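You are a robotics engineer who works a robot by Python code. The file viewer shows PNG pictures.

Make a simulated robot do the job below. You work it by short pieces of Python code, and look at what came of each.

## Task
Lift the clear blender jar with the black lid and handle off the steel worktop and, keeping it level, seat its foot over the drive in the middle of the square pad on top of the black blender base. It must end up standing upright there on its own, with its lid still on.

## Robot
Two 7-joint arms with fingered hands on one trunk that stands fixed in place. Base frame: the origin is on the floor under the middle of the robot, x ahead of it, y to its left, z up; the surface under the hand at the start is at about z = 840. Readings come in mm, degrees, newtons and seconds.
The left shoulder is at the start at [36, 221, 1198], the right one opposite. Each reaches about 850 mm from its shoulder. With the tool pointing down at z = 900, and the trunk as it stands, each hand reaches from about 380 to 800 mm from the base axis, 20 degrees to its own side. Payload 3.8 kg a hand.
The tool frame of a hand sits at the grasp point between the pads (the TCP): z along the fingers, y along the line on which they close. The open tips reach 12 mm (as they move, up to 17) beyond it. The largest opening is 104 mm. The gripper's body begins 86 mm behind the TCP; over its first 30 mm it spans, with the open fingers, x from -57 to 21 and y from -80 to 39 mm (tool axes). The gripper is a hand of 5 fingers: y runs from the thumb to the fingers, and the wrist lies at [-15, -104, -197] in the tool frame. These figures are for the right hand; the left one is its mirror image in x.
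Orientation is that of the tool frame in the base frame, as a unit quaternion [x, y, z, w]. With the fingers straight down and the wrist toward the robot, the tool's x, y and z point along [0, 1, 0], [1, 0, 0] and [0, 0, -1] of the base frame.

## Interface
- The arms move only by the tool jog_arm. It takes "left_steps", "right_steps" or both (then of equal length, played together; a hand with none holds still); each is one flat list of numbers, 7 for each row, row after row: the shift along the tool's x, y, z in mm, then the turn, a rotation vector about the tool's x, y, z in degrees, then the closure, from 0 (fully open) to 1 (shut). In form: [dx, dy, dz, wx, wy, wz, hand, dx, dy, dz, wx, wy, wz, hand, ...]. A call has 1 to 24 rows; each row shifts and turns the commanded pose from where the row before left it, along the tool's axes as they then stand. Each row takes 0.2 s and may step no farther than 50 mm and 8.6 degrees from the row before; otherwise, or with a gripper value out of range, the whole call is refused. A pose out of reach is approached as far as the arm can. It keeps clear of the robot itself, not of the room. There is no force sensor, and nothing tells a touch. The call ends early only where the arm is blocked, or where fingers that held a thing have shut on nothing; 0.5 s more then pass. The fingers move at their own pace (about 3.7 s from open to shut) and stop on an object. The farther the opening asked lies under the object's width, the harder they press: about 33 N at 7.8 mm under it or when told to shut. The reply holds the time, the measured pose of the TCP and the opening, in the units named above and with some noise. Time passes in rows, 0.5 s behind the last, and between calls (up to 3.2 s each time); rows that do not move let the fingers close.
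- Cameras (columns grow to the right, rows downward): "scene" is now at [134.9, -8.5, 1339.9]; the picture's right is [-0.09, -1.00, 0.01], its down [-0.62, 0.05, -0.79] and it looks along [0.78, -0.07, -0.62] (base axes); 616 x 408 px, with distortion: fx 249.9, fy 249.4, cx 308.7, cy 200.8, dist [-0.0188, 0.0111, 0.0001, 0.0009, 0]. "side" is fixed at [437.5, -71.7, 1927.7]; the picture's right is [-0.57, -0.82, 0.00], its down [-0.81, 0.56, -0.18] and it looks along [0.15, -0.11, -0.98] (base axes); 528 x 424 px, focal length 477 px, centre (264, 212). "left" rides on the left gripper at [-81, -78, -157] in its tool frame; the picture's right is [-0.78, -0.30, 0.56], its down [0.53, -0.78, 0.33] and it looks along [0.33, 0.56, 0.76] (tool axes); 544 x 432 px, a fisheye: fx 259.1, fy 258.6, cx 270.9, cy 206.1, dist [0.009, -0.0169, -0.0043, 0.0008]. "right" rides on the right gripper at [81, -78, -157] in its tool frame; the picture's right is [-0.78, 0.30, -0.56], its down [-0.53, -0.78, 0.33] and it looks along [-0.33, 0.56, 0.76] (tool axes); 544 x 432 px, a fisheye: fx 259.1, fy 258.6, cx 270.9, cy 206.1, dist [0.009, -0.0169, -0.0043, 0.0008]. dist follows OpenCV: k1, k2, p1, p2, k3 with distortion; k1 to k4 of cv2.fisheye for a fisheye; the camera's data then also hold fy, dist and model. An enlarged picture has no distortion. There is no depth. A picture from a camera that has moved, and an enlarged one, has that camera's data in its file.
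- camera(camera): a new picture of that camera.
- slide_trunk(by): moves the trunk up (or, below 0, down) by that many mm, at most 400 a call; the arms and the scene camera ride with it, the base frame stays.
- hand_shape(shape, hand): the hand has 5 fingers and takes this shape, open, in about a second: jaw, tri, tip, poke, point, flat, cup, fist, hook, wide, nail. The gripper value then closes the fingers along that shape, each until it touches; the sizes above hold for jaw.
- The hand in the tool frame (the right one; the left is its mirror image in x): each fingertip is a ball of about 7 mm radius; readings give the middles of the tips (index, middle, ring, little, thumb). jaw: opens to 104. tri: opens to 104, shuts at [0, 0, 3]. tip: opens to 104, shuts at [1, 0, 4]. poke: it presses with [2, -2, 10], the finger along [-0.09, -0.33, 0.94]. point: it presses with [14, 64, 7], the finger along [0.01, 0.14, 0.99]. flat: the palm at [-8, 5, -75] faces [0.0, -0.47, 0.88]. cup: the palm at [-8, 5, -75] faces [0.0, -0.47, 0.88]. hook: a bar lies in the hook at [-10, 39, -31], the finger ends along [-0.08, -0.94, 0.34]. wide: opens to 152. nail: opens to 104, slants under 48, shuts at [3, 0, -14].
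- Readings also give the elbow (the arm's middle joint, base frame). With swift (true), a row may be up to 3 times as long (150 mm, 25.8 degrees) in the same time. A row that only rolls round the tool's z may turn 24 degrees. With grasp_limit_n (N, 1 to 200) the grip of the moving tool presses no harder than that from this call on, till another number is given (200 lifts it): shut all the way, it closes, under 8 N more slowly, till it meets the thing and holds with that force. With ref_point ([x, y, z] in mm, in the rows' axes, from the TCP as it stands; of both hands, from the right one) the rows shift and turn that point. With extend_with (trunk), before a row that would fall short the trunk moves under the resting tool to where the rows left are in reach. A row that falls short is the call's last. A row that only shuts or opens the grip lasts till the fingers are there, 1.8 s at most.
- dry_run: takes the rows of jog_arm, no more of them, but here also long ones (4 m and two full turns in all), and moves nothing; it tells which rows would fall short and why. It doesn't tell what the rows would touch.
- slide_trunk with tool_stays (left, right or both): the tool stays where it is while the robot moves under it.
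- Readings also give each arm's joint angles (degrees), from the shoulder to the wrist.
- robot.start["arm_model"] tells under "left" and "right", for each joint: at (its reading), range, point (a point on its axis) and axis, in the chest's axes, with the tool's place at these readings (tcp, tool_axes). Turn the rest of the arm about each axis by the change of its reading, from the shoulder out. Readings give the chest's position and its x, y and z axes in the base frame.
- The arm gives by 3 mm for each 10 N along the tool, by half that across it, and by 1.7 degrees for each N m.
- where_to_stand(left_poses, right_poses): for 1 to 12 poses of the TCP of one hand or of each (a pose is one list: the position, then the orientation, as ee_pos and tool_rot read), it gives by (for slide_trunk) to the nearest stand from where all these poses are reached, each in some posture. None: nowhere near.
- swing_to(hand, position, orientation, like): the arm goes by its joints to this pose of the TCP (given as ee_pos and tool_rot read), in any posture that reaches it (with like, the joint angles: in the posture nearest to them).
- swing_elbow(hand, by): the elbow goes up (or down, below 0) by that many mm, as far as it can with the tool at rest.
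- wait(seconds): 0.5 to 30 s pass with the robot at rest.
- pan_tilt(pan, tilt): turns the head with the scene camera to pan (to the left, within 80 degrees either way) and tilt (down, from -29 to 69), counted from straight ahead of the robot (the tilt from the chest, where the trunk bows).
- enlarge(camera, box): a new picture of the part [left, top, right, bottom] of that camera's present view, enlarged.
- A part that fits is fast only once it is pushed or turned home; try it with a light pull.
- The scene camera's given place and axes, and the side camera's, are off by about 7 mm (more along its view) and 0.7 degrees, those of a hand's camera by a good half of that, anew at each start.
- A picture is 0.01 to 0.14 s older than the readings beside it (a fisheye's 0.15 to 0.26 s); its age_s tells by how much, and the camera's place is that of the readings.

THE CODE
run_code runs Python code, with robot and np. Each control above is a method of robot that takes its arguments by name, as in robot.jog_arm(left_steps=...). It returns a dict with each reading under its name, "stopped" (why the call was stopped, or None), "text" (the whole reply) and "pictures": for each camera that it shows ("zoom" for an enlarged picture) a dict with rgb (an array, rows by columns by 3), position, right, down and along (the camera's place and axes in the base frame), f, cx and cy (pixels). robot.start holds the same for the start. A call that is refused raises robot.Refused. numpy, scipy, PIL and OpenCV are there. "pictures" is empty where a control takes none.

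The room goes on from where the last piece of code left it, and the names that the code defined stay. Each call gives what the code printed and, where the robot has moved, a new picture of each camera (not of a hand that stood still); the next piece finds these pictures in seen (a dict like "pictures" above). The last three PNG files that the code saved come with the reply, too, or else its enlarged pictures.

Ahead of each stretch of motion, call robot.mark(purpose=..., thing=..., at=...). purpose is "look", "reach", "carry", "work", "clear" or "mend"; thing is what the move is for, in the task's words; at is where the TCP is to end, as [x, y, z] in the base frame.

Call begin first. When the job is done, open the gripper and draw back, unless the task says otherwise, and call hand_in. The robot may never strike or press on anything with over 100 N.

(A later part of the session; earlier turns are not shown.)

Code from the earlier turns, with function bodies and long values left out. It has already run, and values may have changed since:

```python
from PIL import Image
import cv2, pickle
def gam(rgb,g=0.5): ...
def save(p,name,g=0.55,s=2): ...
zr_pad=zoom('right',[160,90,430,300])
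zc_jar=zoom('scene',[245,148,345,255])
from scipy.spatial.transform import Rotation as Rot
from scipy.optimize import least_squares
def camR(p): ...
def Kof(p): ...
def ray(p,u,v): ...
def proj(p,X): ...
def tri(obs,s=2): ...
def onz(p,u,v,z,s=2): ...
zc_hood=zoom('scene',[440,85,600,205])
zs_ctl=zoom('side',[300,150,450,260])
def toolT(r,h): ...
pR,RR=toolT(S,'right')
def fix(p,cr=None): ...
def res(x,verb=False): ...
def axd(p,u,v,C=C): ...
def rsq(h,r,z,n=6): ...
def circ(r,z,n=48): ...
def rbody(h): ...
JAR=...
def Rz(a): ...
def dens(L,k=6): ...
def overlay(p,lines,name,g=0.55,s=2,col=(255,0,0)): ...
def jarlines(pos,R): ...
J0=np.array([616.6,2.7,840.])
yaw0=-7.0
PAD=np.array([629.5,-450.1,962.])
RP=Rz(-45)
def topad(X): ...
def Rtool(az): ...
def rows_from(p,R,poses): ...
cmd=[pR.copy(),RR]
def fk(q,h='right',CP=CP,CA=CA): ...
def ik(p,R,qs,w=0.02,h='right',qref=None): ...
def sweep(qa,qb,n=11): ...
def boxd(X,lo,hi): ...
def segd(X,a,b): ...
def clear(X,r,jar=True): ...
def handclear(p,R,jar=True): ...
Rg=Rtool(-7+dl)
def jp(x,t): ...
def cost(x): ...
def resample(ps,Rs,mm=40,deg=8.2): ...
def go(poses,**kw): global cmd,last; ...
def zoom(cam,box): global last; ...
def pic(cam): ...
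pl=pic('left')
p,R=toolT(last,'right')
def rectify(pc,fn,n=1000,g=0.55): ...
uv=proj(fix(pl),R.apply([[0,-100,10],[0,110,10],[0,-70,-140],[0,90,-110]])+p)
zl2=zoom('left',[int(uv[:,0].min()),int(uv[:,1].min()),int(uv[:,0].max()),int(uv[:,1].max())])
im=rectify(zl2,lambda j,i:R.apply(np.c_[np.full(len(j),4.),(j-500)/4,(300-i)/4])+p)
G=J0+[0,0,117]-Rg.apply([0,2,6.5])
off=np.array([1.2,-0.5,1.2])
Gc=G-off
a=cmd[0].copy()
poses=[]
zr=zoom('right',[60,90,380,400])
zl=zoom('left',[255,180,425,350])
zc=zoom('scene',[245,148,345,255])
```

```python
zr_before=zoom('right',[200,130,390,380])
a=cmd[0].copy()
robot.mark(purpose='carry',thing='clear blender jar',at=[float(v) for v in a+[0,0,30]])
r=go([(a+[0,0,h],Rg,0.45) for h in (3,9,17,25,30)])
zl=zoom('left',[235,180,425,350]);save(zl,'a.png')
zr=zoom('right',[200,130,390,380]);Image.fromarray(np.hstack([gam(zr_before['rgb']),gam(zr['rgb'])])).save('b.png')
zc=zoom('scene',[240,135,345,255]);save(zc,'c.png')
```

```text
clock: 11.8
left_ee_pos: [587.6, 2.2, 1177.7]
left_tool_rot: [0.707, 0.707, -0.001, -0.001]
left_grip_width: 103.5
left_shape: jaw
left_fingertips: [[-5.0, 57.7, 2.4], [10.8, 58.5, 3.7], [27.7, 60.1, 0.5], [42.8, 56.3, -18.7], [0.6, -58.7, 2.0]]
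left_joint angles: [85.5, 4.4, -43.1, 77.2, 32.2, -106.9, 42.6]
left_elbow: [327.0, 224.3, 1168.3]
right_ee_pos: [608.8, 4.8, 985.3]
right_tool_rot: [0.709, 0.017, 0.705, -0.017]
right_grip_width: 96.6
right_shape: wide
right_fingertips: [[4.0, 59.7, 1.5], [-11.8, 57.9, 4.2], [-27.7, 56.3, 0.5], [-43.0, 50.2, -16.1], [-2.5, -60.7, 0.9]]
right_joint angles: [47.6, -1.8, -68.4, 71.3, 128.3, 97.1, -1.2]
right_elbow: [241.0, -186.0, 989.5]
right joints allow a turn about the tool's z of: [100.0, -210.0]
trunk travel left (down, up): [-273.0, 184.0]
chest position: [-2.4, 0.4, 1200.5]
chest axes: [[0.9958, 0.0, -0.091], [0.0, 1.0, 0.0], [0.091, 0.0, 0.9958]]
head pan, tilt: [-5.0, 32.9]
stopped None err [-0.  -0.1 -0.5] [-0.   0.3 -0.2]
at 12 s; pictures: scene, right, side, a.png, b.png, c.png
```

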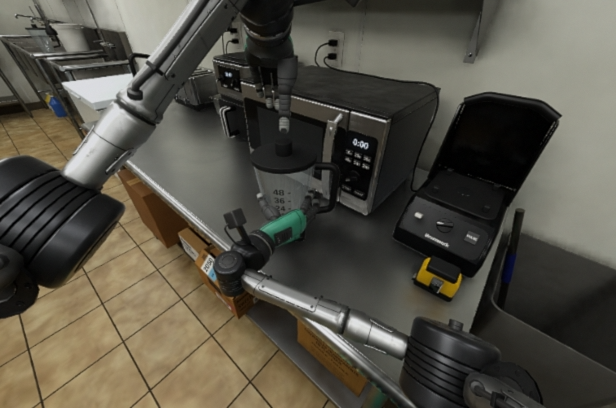

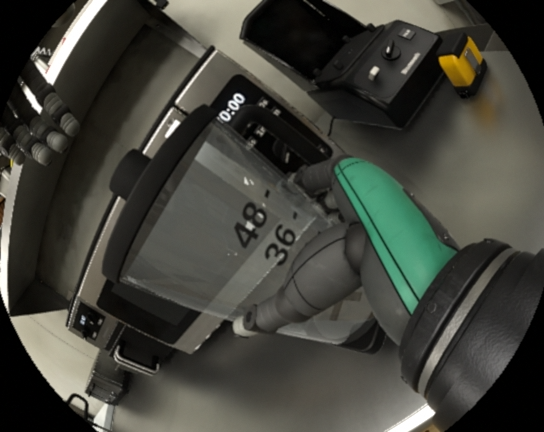

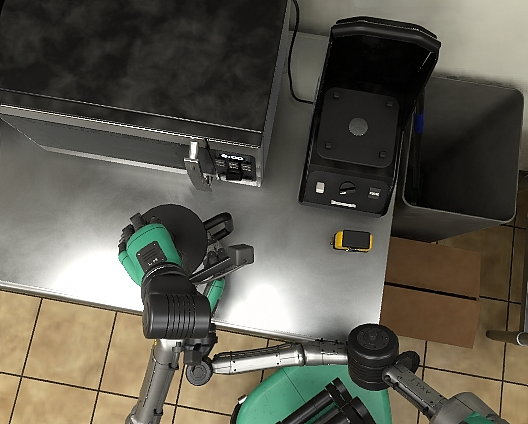

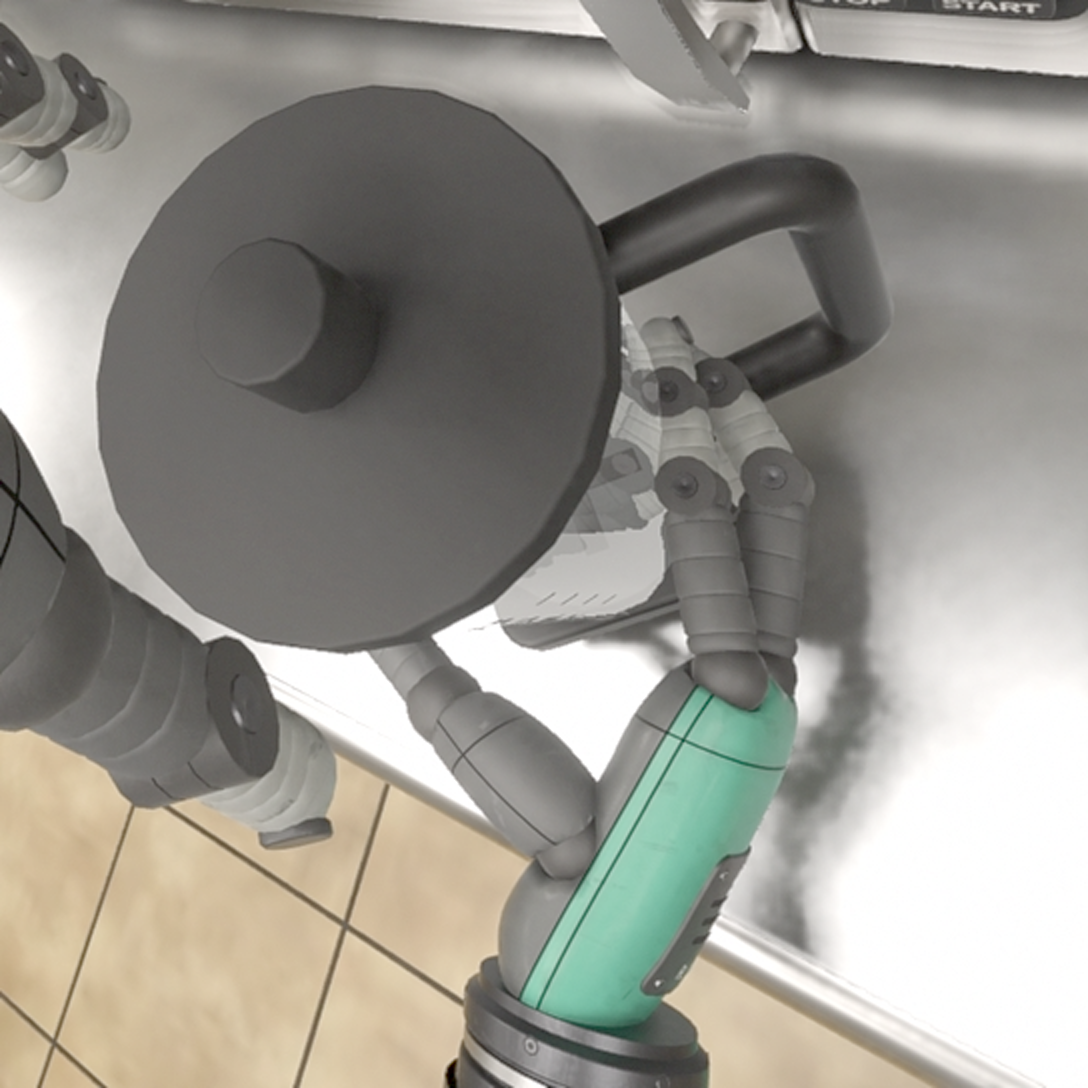

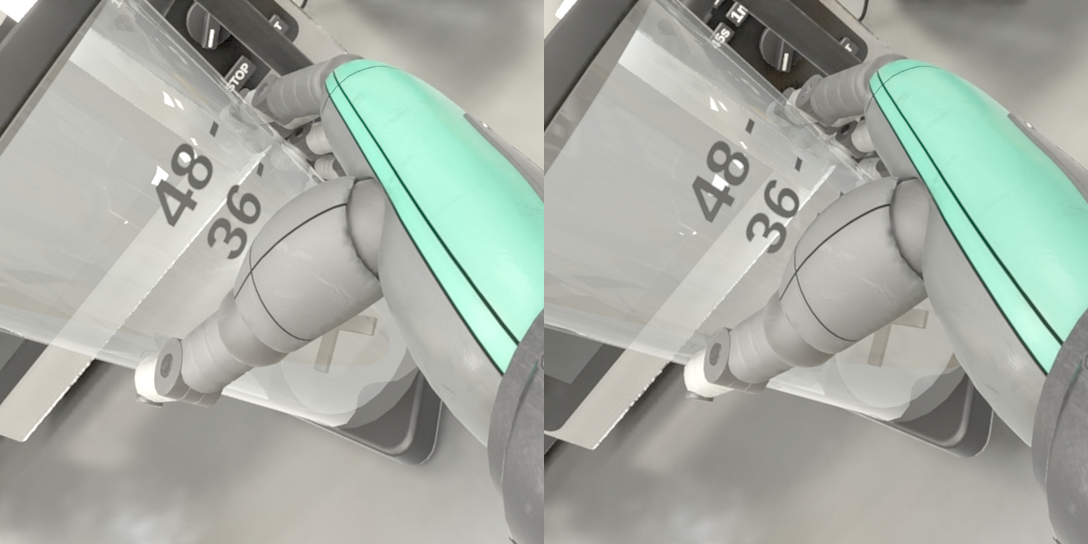

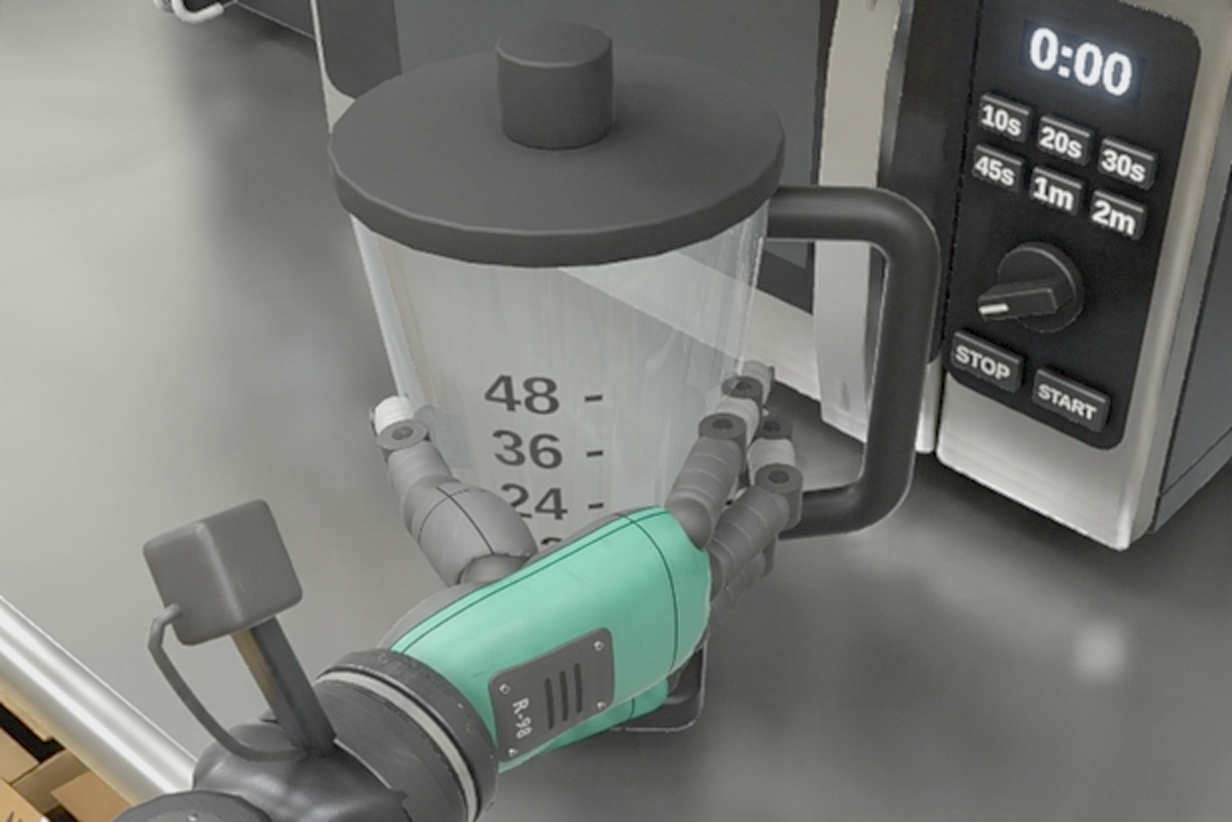

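```python
from scipy.optimize import brentq
def oncone(pc,u,v):
    o,d=ray(fix(pc),u/2,v/2);t1=((J0[:2]-o[:2])@d[:2])/(d[:2]@d[:2])
    f=lambda t:np.linalg.norm((o+t*d-J0)[:2])-rbody((o+t*d-J0)[2])
    return Rz(yaw0).inv().apply(o+d*brentq(f,t1-120,t1)-J0)
M={'t48':oncone(zc_jar,585,456),'t36':oncone(zc_jar,586,509),'t24':oncone(zc_jar,586,560),'t12':oncone(zc_jar,587,608),'knob':np.array([0,0,240.]),'knobb':np.array([0,0,214.6]),'blade':np.array([0,0,23.])}
print(M)
CURV={'foot0':dens(JAR[0],40),'foot1':dens(JAR[1],40),'lidt':circ(70.2,211,720),'lidb':circ(70.2,201.5,720),'hd':dens(JAR[7],150)}
def fitjar(obs,pos,R,verb=True):
    rays=[ray(fix(pc),u/2,v/2) for n,pc,u,v in obs]
    def f(x,vb=False):
        Q=Rot.from_rotvec(np.radians(x[3:]))*R;t=pos+x[:3];r=[]
        for (n,pc,u,v),(o,d) in zip(obs,rays):
            if n in M: w=Q.apply(M[n])+t-o;w=w-d*(w@d)
            else:
                W=Q.apply(CURV[n])+t-o;W=W-np.outer(W@d,d);i=np.argmin((W[:-1]**2).sum(1));tg=W[i+1]-W[i];tg/=np.linalg.norm(tg)+1e-9;w=W[i]-tg*(tg@W[i])
            r+=list(w)
            if vb: print(n,pc['cam'],round(np.linalg.norm(w),1),end='; ')
        return np.array(r)
    s=least_squares(f,np.zeros(6),loss='soft_l1',diff_step=None);f(s.x,verb);Q=Rot.from_rotvec(np.radians(s.x[3:]))*R
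    print('\nfoot',pos+s.x[:3],'yaw,pitch,roll',Q.as_euler('ZYX',degrees=True));return pos+s.x[:3],Q
obs=[('t48',zc,593,397),('t36',zc,594,451),('t24',zc,595,503),('knob',zc,554,45),('knob',zl,262,312),
('t48',zr,2*(750-544),2*126),('t36',zr,2*(799-544),2*164),
('hd',zc,820,213),('hd',zl,680,230),('hd',zl,790,358),('hd',zc,895,380),
('lidt',zl,98,400),('lidt',zl,380,87),('lidb',zc,560,267),('foot0',zc,650,730),('foot0',zr,2*(992-544),2*415)]
Jp,JR=fitjar(obs,J0+[0,0,30],Rz(yaw0))
p,R=toolT(last,'right');relp,relR=R.inv().apply(Jp-p),R.inv()*JR;print(relp)
for pc,n in((zl,'a.png'),(zr,'b.png'),(zc,'c.png')): overlay(pc,jarlines(Jp,JR),n)
zr_lift=zr
```

```text
{'t48': array([-60.7, -14.5, 151.4]), 't36': array([-58.2, -13.9, 129.6]), 't24': array([-55.7, -13. , 107.5]), 't12': array([-53.2, -12.4,  85.4]), 'knob': array([  0.,   0., 240.]), 'knobb': array([  0. ,   0. , 214.6]), 'blade': array([ 0.,  0., 23.])}
t48 scene 0.3; t36 scene 0.3; t24 scene 0.1; knob scene 1.1; knob left 0.2; t48 right 0.5; t36 right 0.7; hd scene 0.0; hd left 0.3; hd left 0.1; hd scene 0.2; lidt left 0.0; lidt left 0.0; lidb scene 0.3; foot0 scene 1.2; foot0 right 1.4; 
foot [615.2   6.8 870.1] yaw,pitch,roll [-6.   2.9 -0.1]
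[-115.2   -1.7    7.2]
at 12 s; pictures: a.png, b.png, c.png
```

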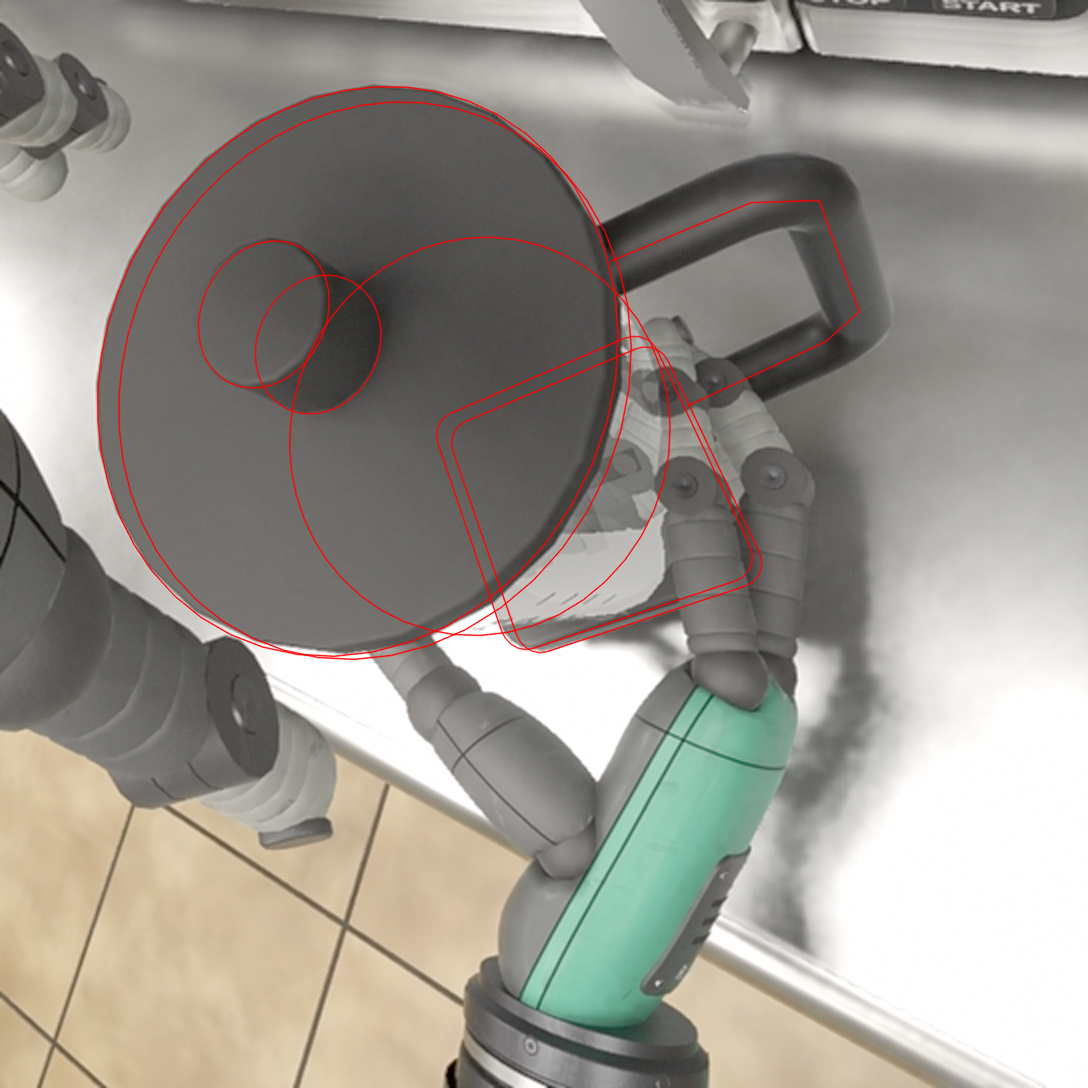

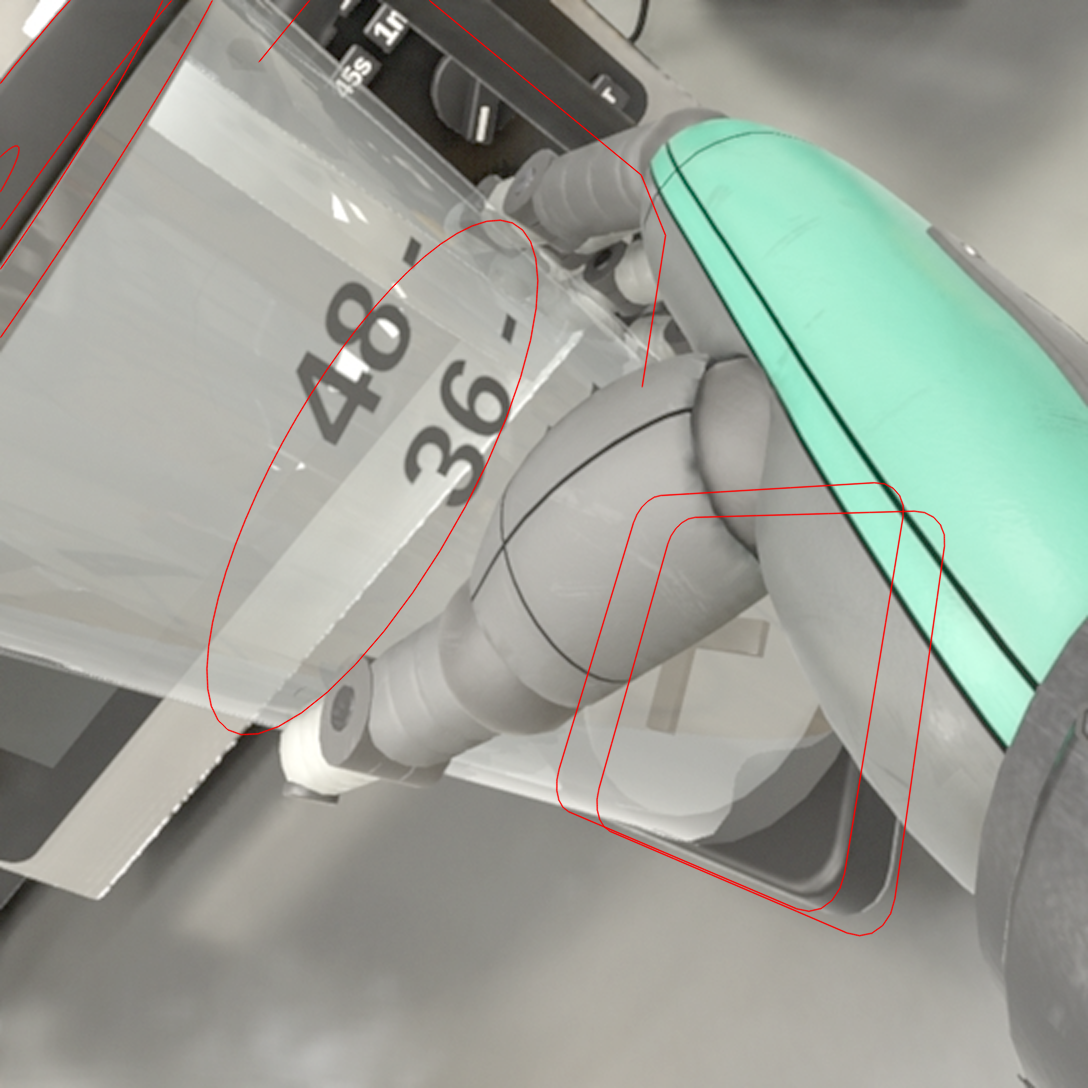

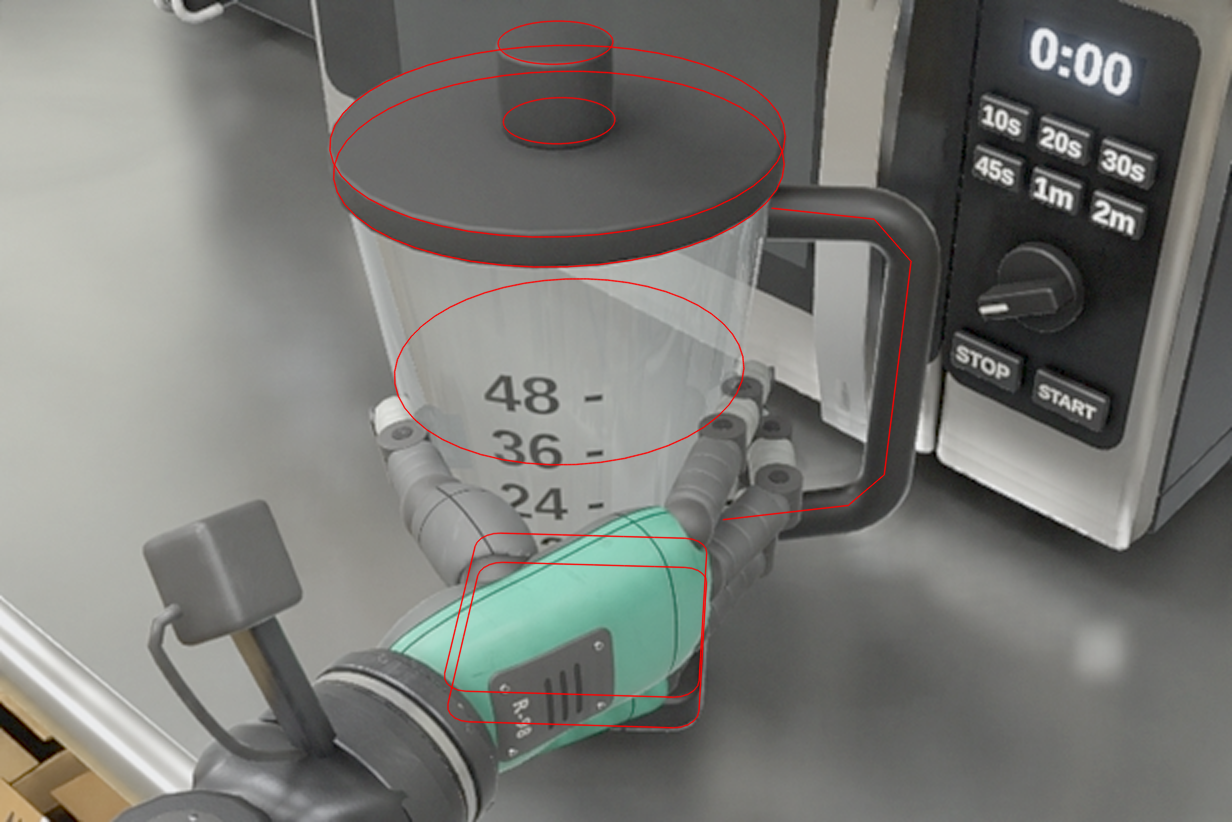

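```python
obs2=obs+[('foot0',zr,862,913),('foot1',zr,750,872),('foot1',zr,680,843),('foot0',zc,704,670),('foot1',zl,600,627),('foot1',zl,510,632),('lidt',zl,340,651),('lidt',zc,329,155),('lidt',zc,783,140)]
Jp,JR=fitjar(obs2,Jp,JR)
relp,relR=R.inv().apply(Jp-p),R.inv()*JR;print(relp)
zr2=zoom('right',[200,130,390,380])
d=np.dstack([gam(zr_lift['rgb'])[...,1],gam(zr2['rgb'])[...,1],gam(zr2['rgb'])[...,1]])
d0=np.dstack([gam(zr_before['rgb'])[...,1],gam(zr2['rgb'])[...,1],gam(zr2['rgb'])[...,1]])
Image.fromarray(np.hstack([d0,d])).save('a.png');overlay(zr2,jarlines(Jp,JR),'b.png')
```

```text
t48 scene 0.3; t36 scene 0.6; t24 scene 0.7; knob scene 0.9; knob left 0.7; t48 right 0.6; t36 right 0.5; hd scene 0.6; hd left 0.4; hd left 0.3; hd scene 1.2; lidt left 0.6; lidt left 0.2; lidb scene 0.3; foot0 scene 1.2; foot0 right 1.4; foot0 right 1.4; foot1 right 0.6; foot1 right 0.6; foot0 scene 1.4; foot1 left 0.8; foot1 left 0.2; lidt left 0.3; lidt scene 0.5; lidt scene 0.2; 
foot [615.2   4.  869.7] yaw,pitch,roll [-6.5  3.  -1. ]
[-115.5    1.1    7. ]
at 12 s; pictures: a.png, b.png
```

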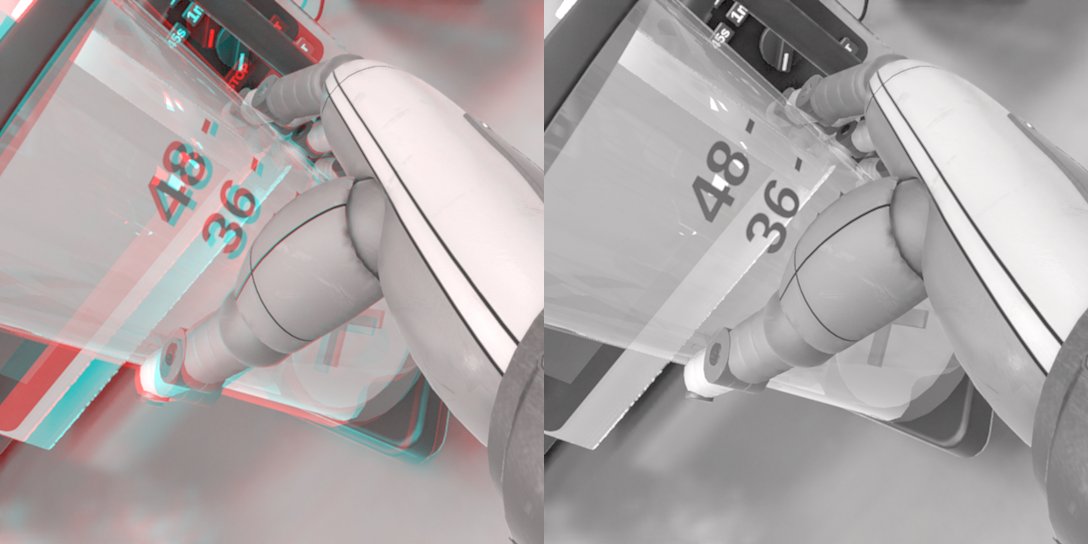

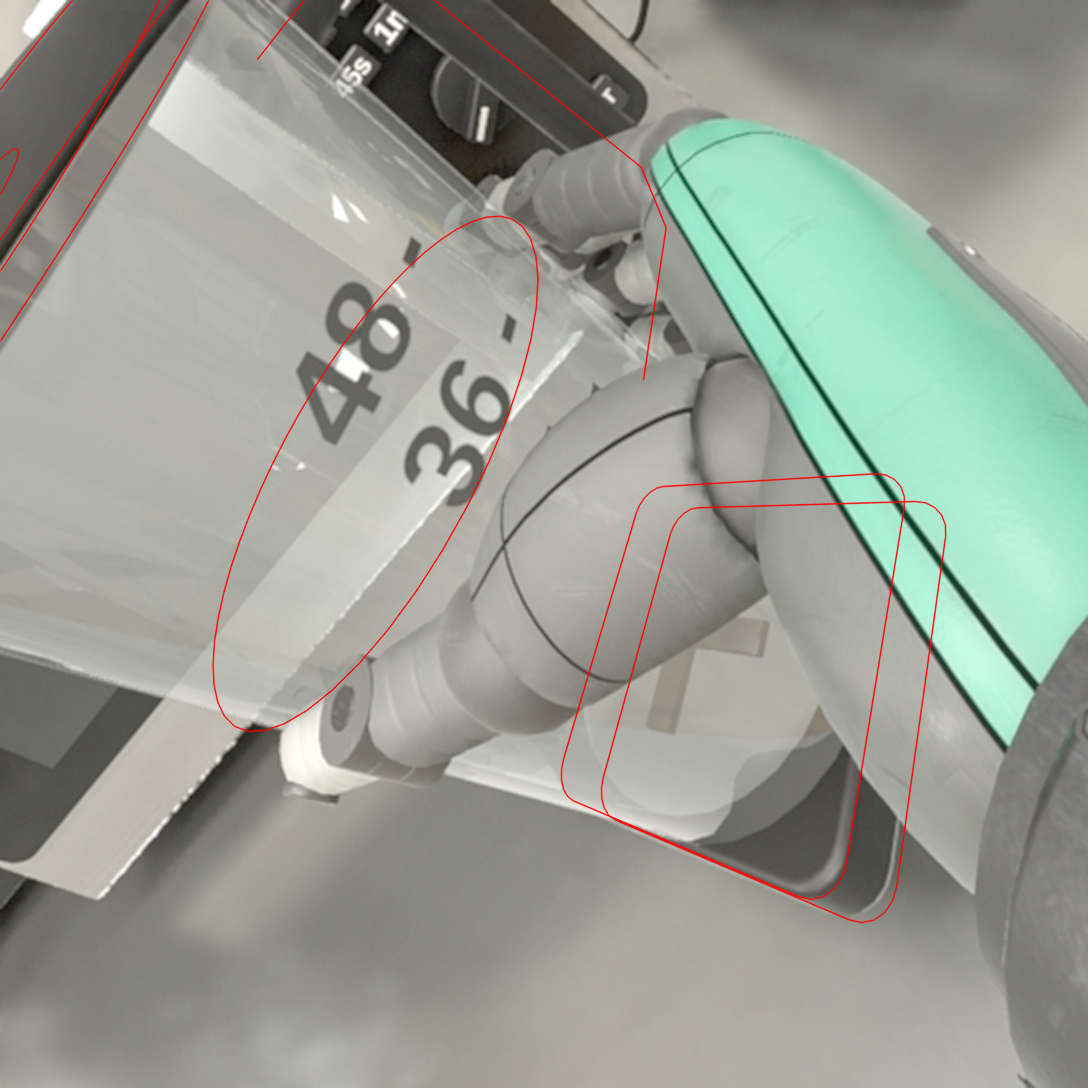

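```python
def toolfor(jp_,jR): 
    R=jR*relR.inv();return jp_-R.apply(relp),R
def ss(x): x=np.clip(x,0,1);return x*x*(3-2*x)
U0=topad(Jp);print(U0)
B=np.array([U0[:2],[-315,130],[-210,0],[-2,0]])
tb=np.linspace(0,1,400)[:,None];cv=(1-tb)**3*B[0]+3*tb*(1-tb)**2*B[1]+3*tb**2*(1-tb)*B[2]+tb**3*B[3]
al=np.r_[0,np.cumsum(np.linalg.norm(np.diff(cv,axis=0),axis=1))];print(al[-1]);al/=al[-1]
N=24;vel=np.minimum(1,np.minimum(np.arange(1,N+1)/5.5,np.arange(N,0,-1)/7.));sv=np.cumsum(vel)/vel.sum()
e0=JR.as_euler('ZYX',degrees=True);poses=[];JP=np.vstack([dens(L,2) for L in JAR]);JRad=np.r_[np.zeros(len(JP)-11),np.full(11,9.)]
q=np.array(last['right_joint angles'])
for s in sv:
    u=np.r_[np.interp(s,al,cv[:,0]),np.interp(s,al,cv[:,1]),U0[2]+(33-U0[2])*ss(s/0.6)]
    jp_=RP.apply(u)+PAD;k=1-ss(s/0.25);jR=Rot.from_euler('ZYX',[e0[0]+(-45-e0[0])*ss(s/0.95),e0[1]*k,e0[2]*k],degrees=True)
    tp,tR=toolfor(jp_,jR);poses.append((tp,tR,0.45))
    c1=clear(jR.apply(JP)+jp_,JRad,False);c2=handclear(tp,tR,False);q,e=ik(tp,tR,q)
    print(u,{k:round(min(c1[k],c2[k])) for k in c1},q)
print(np.array(rows_from(*cmd,poses)).reshape(-1,7)[:4])
print(robot.dry_run(right_steps=rows_from(*cmd,poses))['text'])
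```

```text
[-331.3  311.   -92.3]
505.9512119068643
[-330.8  306.1  -92.2] {'mw': 102, 'mwh': 48, 'base': 137, 'hood': 310, 'table': 27, 'left': 55} [ 47.   -0.8 -68.5  72.7 128.2  97.6  -1.4]
[-329.7  296.3  -91.4] {'mw': 101, 'mwh': 46, 'base': 128, 'hood': 306, 'table': 28, 'left': 54} [ 46.2   1.  -68.7  75.8 128.   98.4  -2.1]
[-327.8  281.7  -88.9] {'mw': 100, 'mwh': 46, 'base': 116, 'hood': 299, 'table': 30, 'left': 51} [ 45.    3.7 -68.8  80.2 127.5  99.7  -2.9]
[-324.5  262.4  -83.5] {'mw': 99, 'mwh': 47, 'base': 100, 'hood': 292, 'table': 37, 'left': 46} [ 43.8   7.  -68.8  85.6 126.8 101.6  -4. ]
[-319.2  238.4  -73.7] {'mw': 101, 'mwh': 53, 'base': 82, 'hood': 285, 'table': 47, 'left': 40} [ 42.5  10.8 -68.6  91.7 125.9 104.2  -5.3]
[-311.8  212.4  -60.1] {'mw': 96, 'mwh': 63, 'base': 68, 'hood': 279, 'table': 62, 'left': 46} [ 41.6  14.5 -68.   97.8 125.  107.   -7.2]
[-302.6  187.   -44.4] {'mw': 87, 'mwh': 74, 'base': 63, 'hood': 274, 'table': 78, 'left': 38} [ 41.1  17.8 -66.8 103.2 124.5 109.8  -9.6]
[-291.5  162.4  -27.8] {'mw': 77, 'mwh': 87, 'base': 62, 'hood': 266, 'table': 94, 'left': 42} [ 41.   20.7 -65.2 107.8 124.5 112.5 -12.4]
[-278.4  138.8  -11.3] {'mw': 69, 'mwh': 104, 'base': 48, 'hood': 250, 'table': 111, 'left': 63} [ 41.2  23.4 -63.3 111.6 124.6 115.  -15. ]
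[-263.2  116.4    4. ] {'mw': 66, 'mwh': 121, 'base': 31, 'hood': 233, 'table': 126, 'left': 89} [ 38.9  24.6 -58.4 114.4 122.5 115.  -18.8]
[-246.1   95.6   17.1] {'mw': 69, 'mwh': 136, 'base': 15, 'hood': 216, 'table': 139, 'left': 111} [ 37.4  25.7 -54.1 116.2 121.4 115.  -21.7]
[-226.9   76.5   26.8] {'mw': 71, 'mwh': 152, 'base': 7, 'hood': 197, 'table': 149, 'left': 127} [ 36.6  26.9 -50.3 116.8 121.2 115.  -23.5]
[-206.    59.5   32.3] {'mw': 72, 'mwh': 162, 'base': 12, 'hood': 176, 'table': 154, 'left': 124} [ 36.4  28.4 -47.2 116.3 121.9 115.  -23.9]
[-183.5   44.6   33. ] {'mw': 80, 'mwh': 165, 'base': 13, 'hood': 154, 'table': 155, 'left': 120} [ 36.4  29.9 -44.7 114.7 123.1 114.7 -23.1]
[-159.6   31.9   33. ] {'mw': 87, 'mwh': 170, 'base': 13, 'hood': 130, 'table': 155, 'left': 118} [ 36.7  31.1 -42.3 112.2 124.5 113.9 -22.1]
[-134.7   21.6   33. ] {'mw': 79, 'mwh': 177, 'base': 13, 'hood': 105, 'table': 155, 'left': 119} [ 37.4  32.  -40.1 109.  125.9 112.6 -20.9]
[-108.9   13.4   33. ] {'mw': 78, 'mwh': 187, 'base': 13, 'hood': 80, 'table': 155, 'left': 124} [ 38.4  32.5 -38.2 105.2 127.3 110.7 -19.6]
[-82.6   7.3  33. ] {'mw': 83, 'mwh': 187, 'base': 13, 'hood': 54, 'table': 155, 'left': 133} [ 39.8  32.7 -36.6 100.8 128.7 108.4 -18.2]
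[-59.7   3.6  33. ] {'mw': 86, 'mwh': 177, 'base': 13, 'hood': 33, 'table': 155, 'left': 144} [ 41.2  32.8 -35.5  96.8 129.8 105.9 -17. ]
[-40.6   1.6  33. ] {'mw': 88, 'mwh': 170, 'base': 13, 'hood': 18, 'table': 155, 'left': 154} [ 42.6  32.8 -34.7  93.3 130.7 103.6 -15.9]
[-25.1   0.6  33. ] {'mw': 89, 'mwh': 167, 'base': 13, 'hood': 6, 'table': 155, 'left': 164} [ 43.7  32.8 -34.2  90.4 131.4 101.5 -15. ]
[-13.6   0.1  33. ] {'mw': 87, 'mwh': 164, 'base': 13, 'hood': 0, 'table': 155, 'left': 171} [ 44.6  32.7 -33.9  88.1 131.9  99.8 -14.4]
[-5.9  0.  33. ] {'mw': 82, 'mwh': 163, 'base': 13, 'hood': 0, 'table': 155, 'left': 176} [ 45.3  32.6 -33.8  86.5 132.2  98.7 -13.9]
[-2.  0. 33.] {'mw': 80, 'mwh': 162, 'base': 13, 'hood': 0, 'table': 155, 'left': 179} [ 45.6  32.5 -33.7  85.6 132.3  98.1 -13.7]
[[ -0.4   3.7  -3.4  -0.3  -0.3   0.    0.5]
 [  0.7   7.4  -6.7  -0.1   0.1   0.    0.5]
 [  2.4  11.3 -10.1  -0.3   0.3   0.    0.5]
 [  5.4  15.6 -13.2  -0.7   0.6   0.1   0.5]]
every row is in reach
right fingertips at the last pose, as now bent (base frame): [[585.0, -491.0, 1115.0], [588.0, -491.0, 1098.0], [587.0, -487.0, 1082.0], [578.0, -473.0, 1066.0], [655.0, -392.0, 1109.0]]
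at 12 s; pictures: scene, side
```

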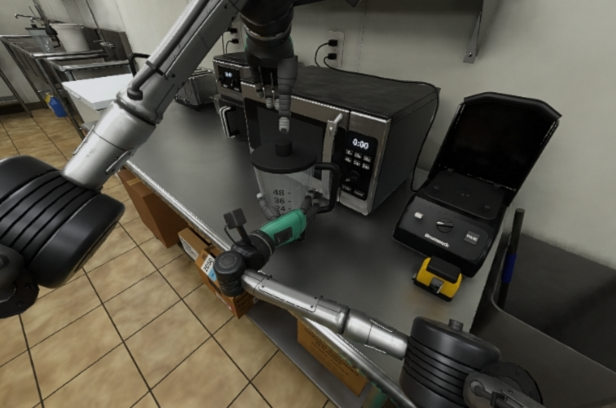

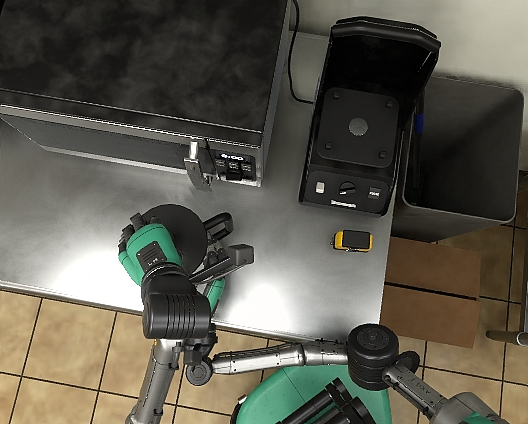

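```python
poses=[];mn={};q=np.array(last['right_joint angles']);q6=[]
for s in sv:
    u=np.r_[np.interp(s,al,cv[:,0]),np.interp(s,al,cv[:,1]),U0[2]+(33-U0[2])*ss((s-0.03)/0.58)]
    jp_=RP.apply(u)+PAD;k=1-ss(s/0.25);jR=Rot.from_euler('ZYX',[e0[0]+(-45-e0[0])*ss((s-0.15)/0.8),e0[1]*k,e0[2]*k],degrees=True)
    tp,tR=toolfor(jp_,jR);poses.append((tp,tR,0.45))
    c1=clear(jR.apply(JP)+jp_,JRad,False);c2=handclear(tp,tR,False);q,e=ik(tp,tR,q);q6.append(q[5])
    for k in c1: mn[k]=round(min(mn.get(k,999),c1[k],c2[k]))
print(mn,max(q6))
t=robot.dry_run(right_steps=rows_from(*cmd,poses))['text']
assert t.startswith('every row') and min(mn['mw'],mn['mwh'],mn['left'])>35,t
robot.mark(purpose='carry',thing='clear blender jar',at=[float(v) for v in poses[-1][0]])
r=go(poses)
p,R=toolT(last,'right');Jp,JR=p+R.apply(relp),R*relR;print(topad(Jp),JR.as_euler('ZYX',degrees=True))
zr=zoom('right',[200,130,390,380]);zc=zoom('scene',[415,70,585,215]);zs=zoom('side',[305,60,455,180])
for pc,n in((zs,'a.png'),(zr,'b.png'),(zc,'c.png')): overlay(pc,jarlines(Jp,JR),n)
```

```text
{'mw': 65, 'mwh': 46, 'base': 5, 'hood': 0, 'table': 27, 'left': 45} 114.99999999999999
clock: 17.1
left_ee_pos: [587.7, 1.7, 1177.5]
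left_tool_rot: [0.707, 0.707, -0.001, -0.001]
left_grip_width: 103.5
left_shape: jaw
left_fingertips: [[-5.0, 57.7, 2.4], [10.8, 58.5, 3.7], [27.7, 60.1, 0.5], [42.8, 56.3, -18.7], [0.6, -58.7, 2.0]]
left_joint angles: [85.4, 4.4, -43.2, 77.2, 32.1, -106.9, 42.6]
left_elbow: [327.0, 224.3, 1168.3]
right_ee_pos: [619.9, -440.9, 1111.0]
right_tool_rot: [0.655, -0.216, 0.69, 0.22]
right_grip_width: 97.0
right_shape: wide
right_fingertips: [[4.0, 59.7, 1.5], [-11.8, 57.9, 4.2], [-28.5, 56.7, 1.0], [-43.0, 50.2, -16.1], [1.5, -60.5, 0.6]]
right_joint angles: [39.5, 20.0, -17.4, 85.3, 117.1, 88.2, -20.6]
right_elbow: [216.3, -313.7, 987.4]
right joints allow a turn about the tool's z of: [120.0, -180.0]
trunk travel left (down, up): [-273.0, 184.0]
chest position: [-3.8, -0.7, 1201.6]
chest axes: [[0.9959, 0.0001, -0.0904], [0.0, 1.0, 0.0006], [0.0904, -0.0006, 0.9959]]
head pan, tilt: [-5.0, 32.9]
stopped None err [1.9 0.4 0.9] [ 0.  -0.1 -0.2]
[-0.8  1.8 34. ] [-45.2  -0.    0.1]
at 17 s; pictures: scene, right, side, a.png, b.png, c.png
```

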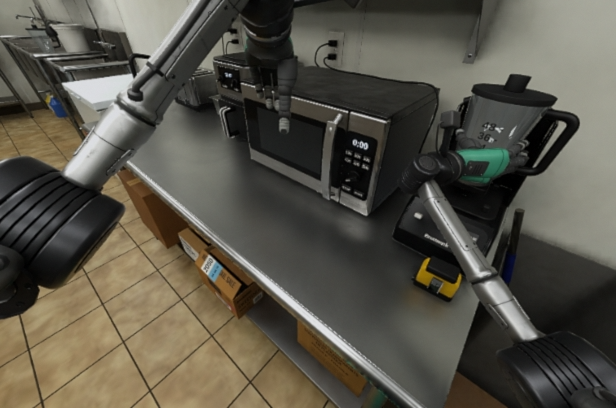

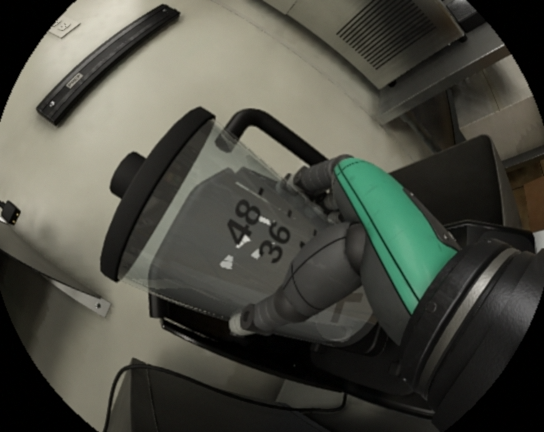

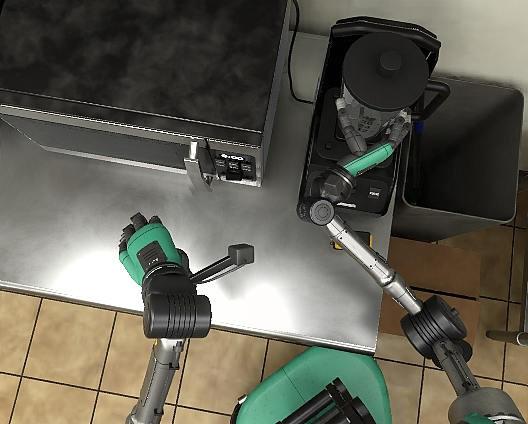

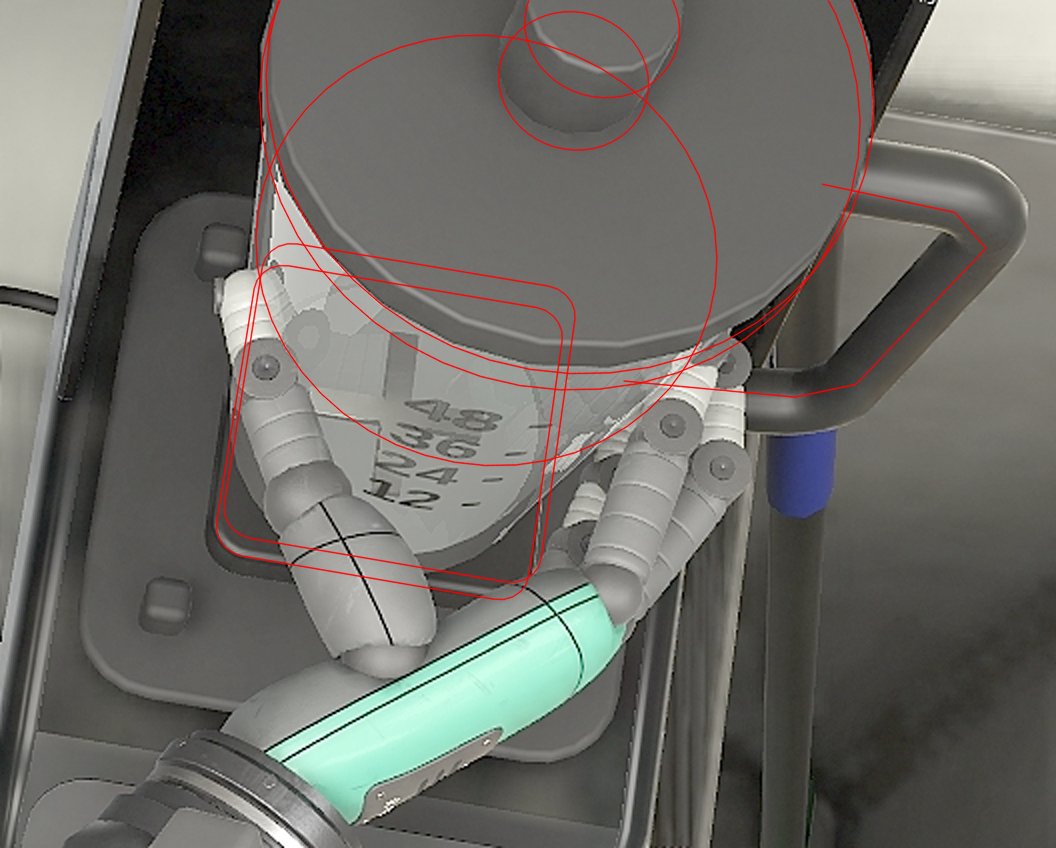

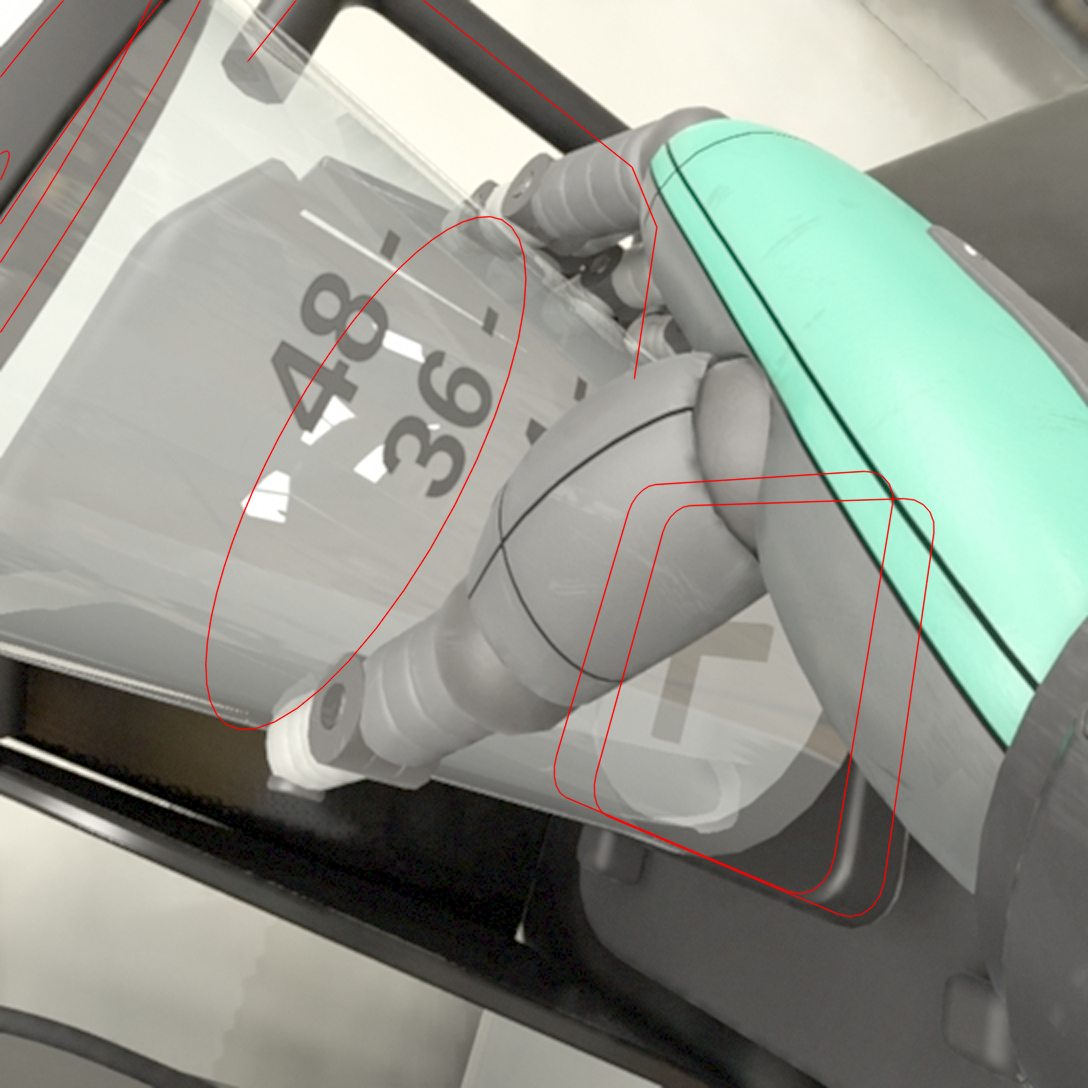

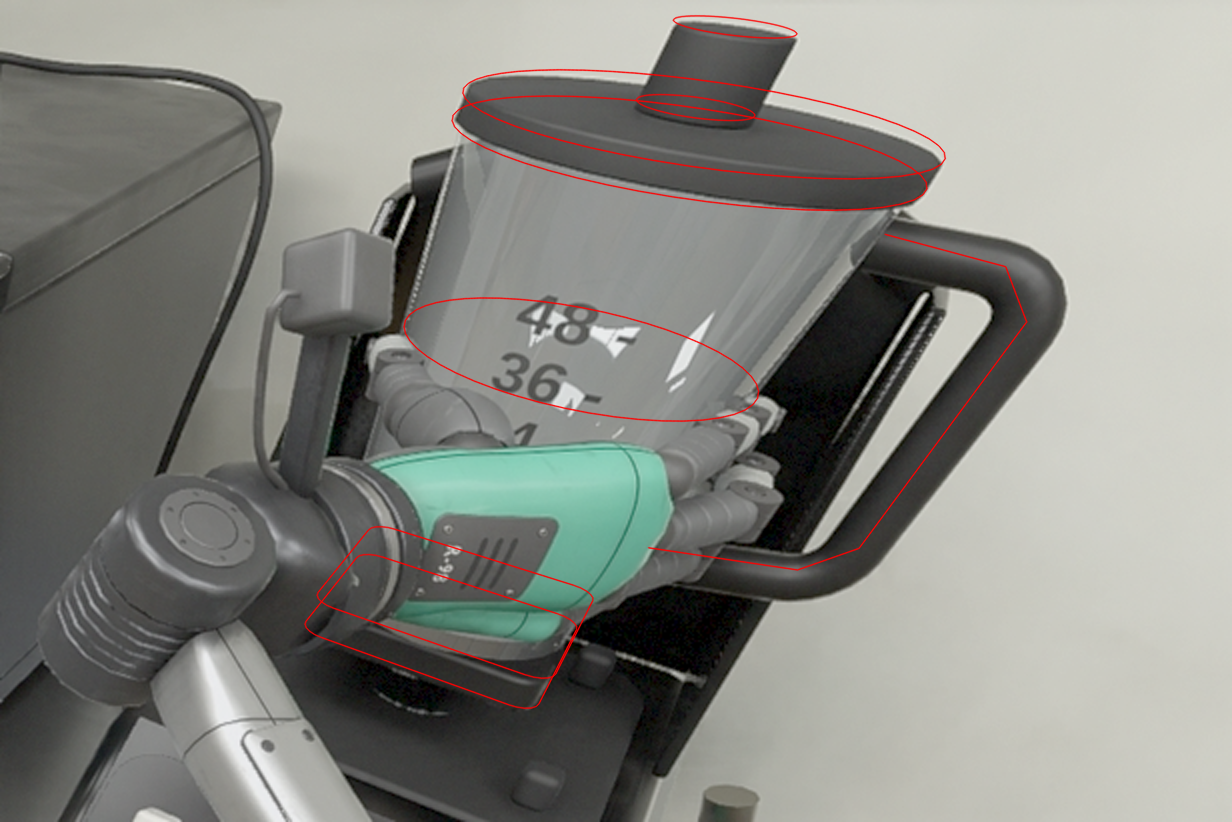

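```python
PADM=[circ(18.8,0.5)]+[rsq(7.3,3,z)+[a*57.2,b*57.2,0] for a in(1,-1) for b in(1,-1) for z in (0,16.5)]
def padlines(): return [(RP.apply(L)+PAD,(0,255,0)) for L in PADM]
obs=[('t48',zs,541,425),('t36',zs,516,454),('t24',zs,493,480),('t12',zs,471,505),('t48',zc,624,340),('t36',zc,591,399),
('t48',zr,391,244),('t36',zr,490,322),('t24',zr,581,391),
('hd',zs,900,183),('hd',zs,775,401),('hd',zc,930,254),('hd',zc,950,432),('hd',zc,750,571),
('lidt',zs,560,343),('lidb',zs,560,366),('lidt',zs,872,80),('lidb',zc,700,199),('lidt',zc,560,79),('knob',zc,735,30),
('foot0',zs,207,530),('foot0',zs,270,579),('foot0',zs,220,430),('foot0',zc,440,685),('foot0',zc,510,707),('foot0',zr,904,870),('foot0',zr,866,926),('foot1',zr,760,882)]
Jp,JR=fitjar(obs,Jp,JR);print(topad(Jp))
zl=zoom('left',[490,20,544,160])
for pc,n in((zs,'a.png'),(zr,'b.png'),(zc,'c.png')): overlay(pc,jarlines(Jp,JR)+padlines(),n)
overlay(zl,jarlines(Jp,JR)+padlines(),'left.jpg')
```

```text
t48 side 0.4; t36 side 0.5; t24 side 0.2; t12 side 0.3; t48 scene 0.7; t36 scene 1.0; t48 right 1.5; t36 right 0.9; t24 right 1.0; hd side 0.6; hd side 0.2; hd scene 0.4; hd scene 1.8; hd scene 0.3; lidt side 0.7; lidb side 0.1; lidt side 0.2; lidb scene 1.9; lidt scene 0.2; knob scene 0.7; foot0 side 1.0; foot0 side 0.4; foot0 side 1.3; foot0 scene 0.1; foot0 scene 1.3; foot0 right 0.8; foot0 right 0.9; foot1 right 0.8; 
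foot [ 627.8 -443.3  994.2] yaw,pitch,roll [-44.3   2.8   0.9]
[-6.   3.6 32.2]
at 17 s; pictures: a.png, b.png, c.png
```

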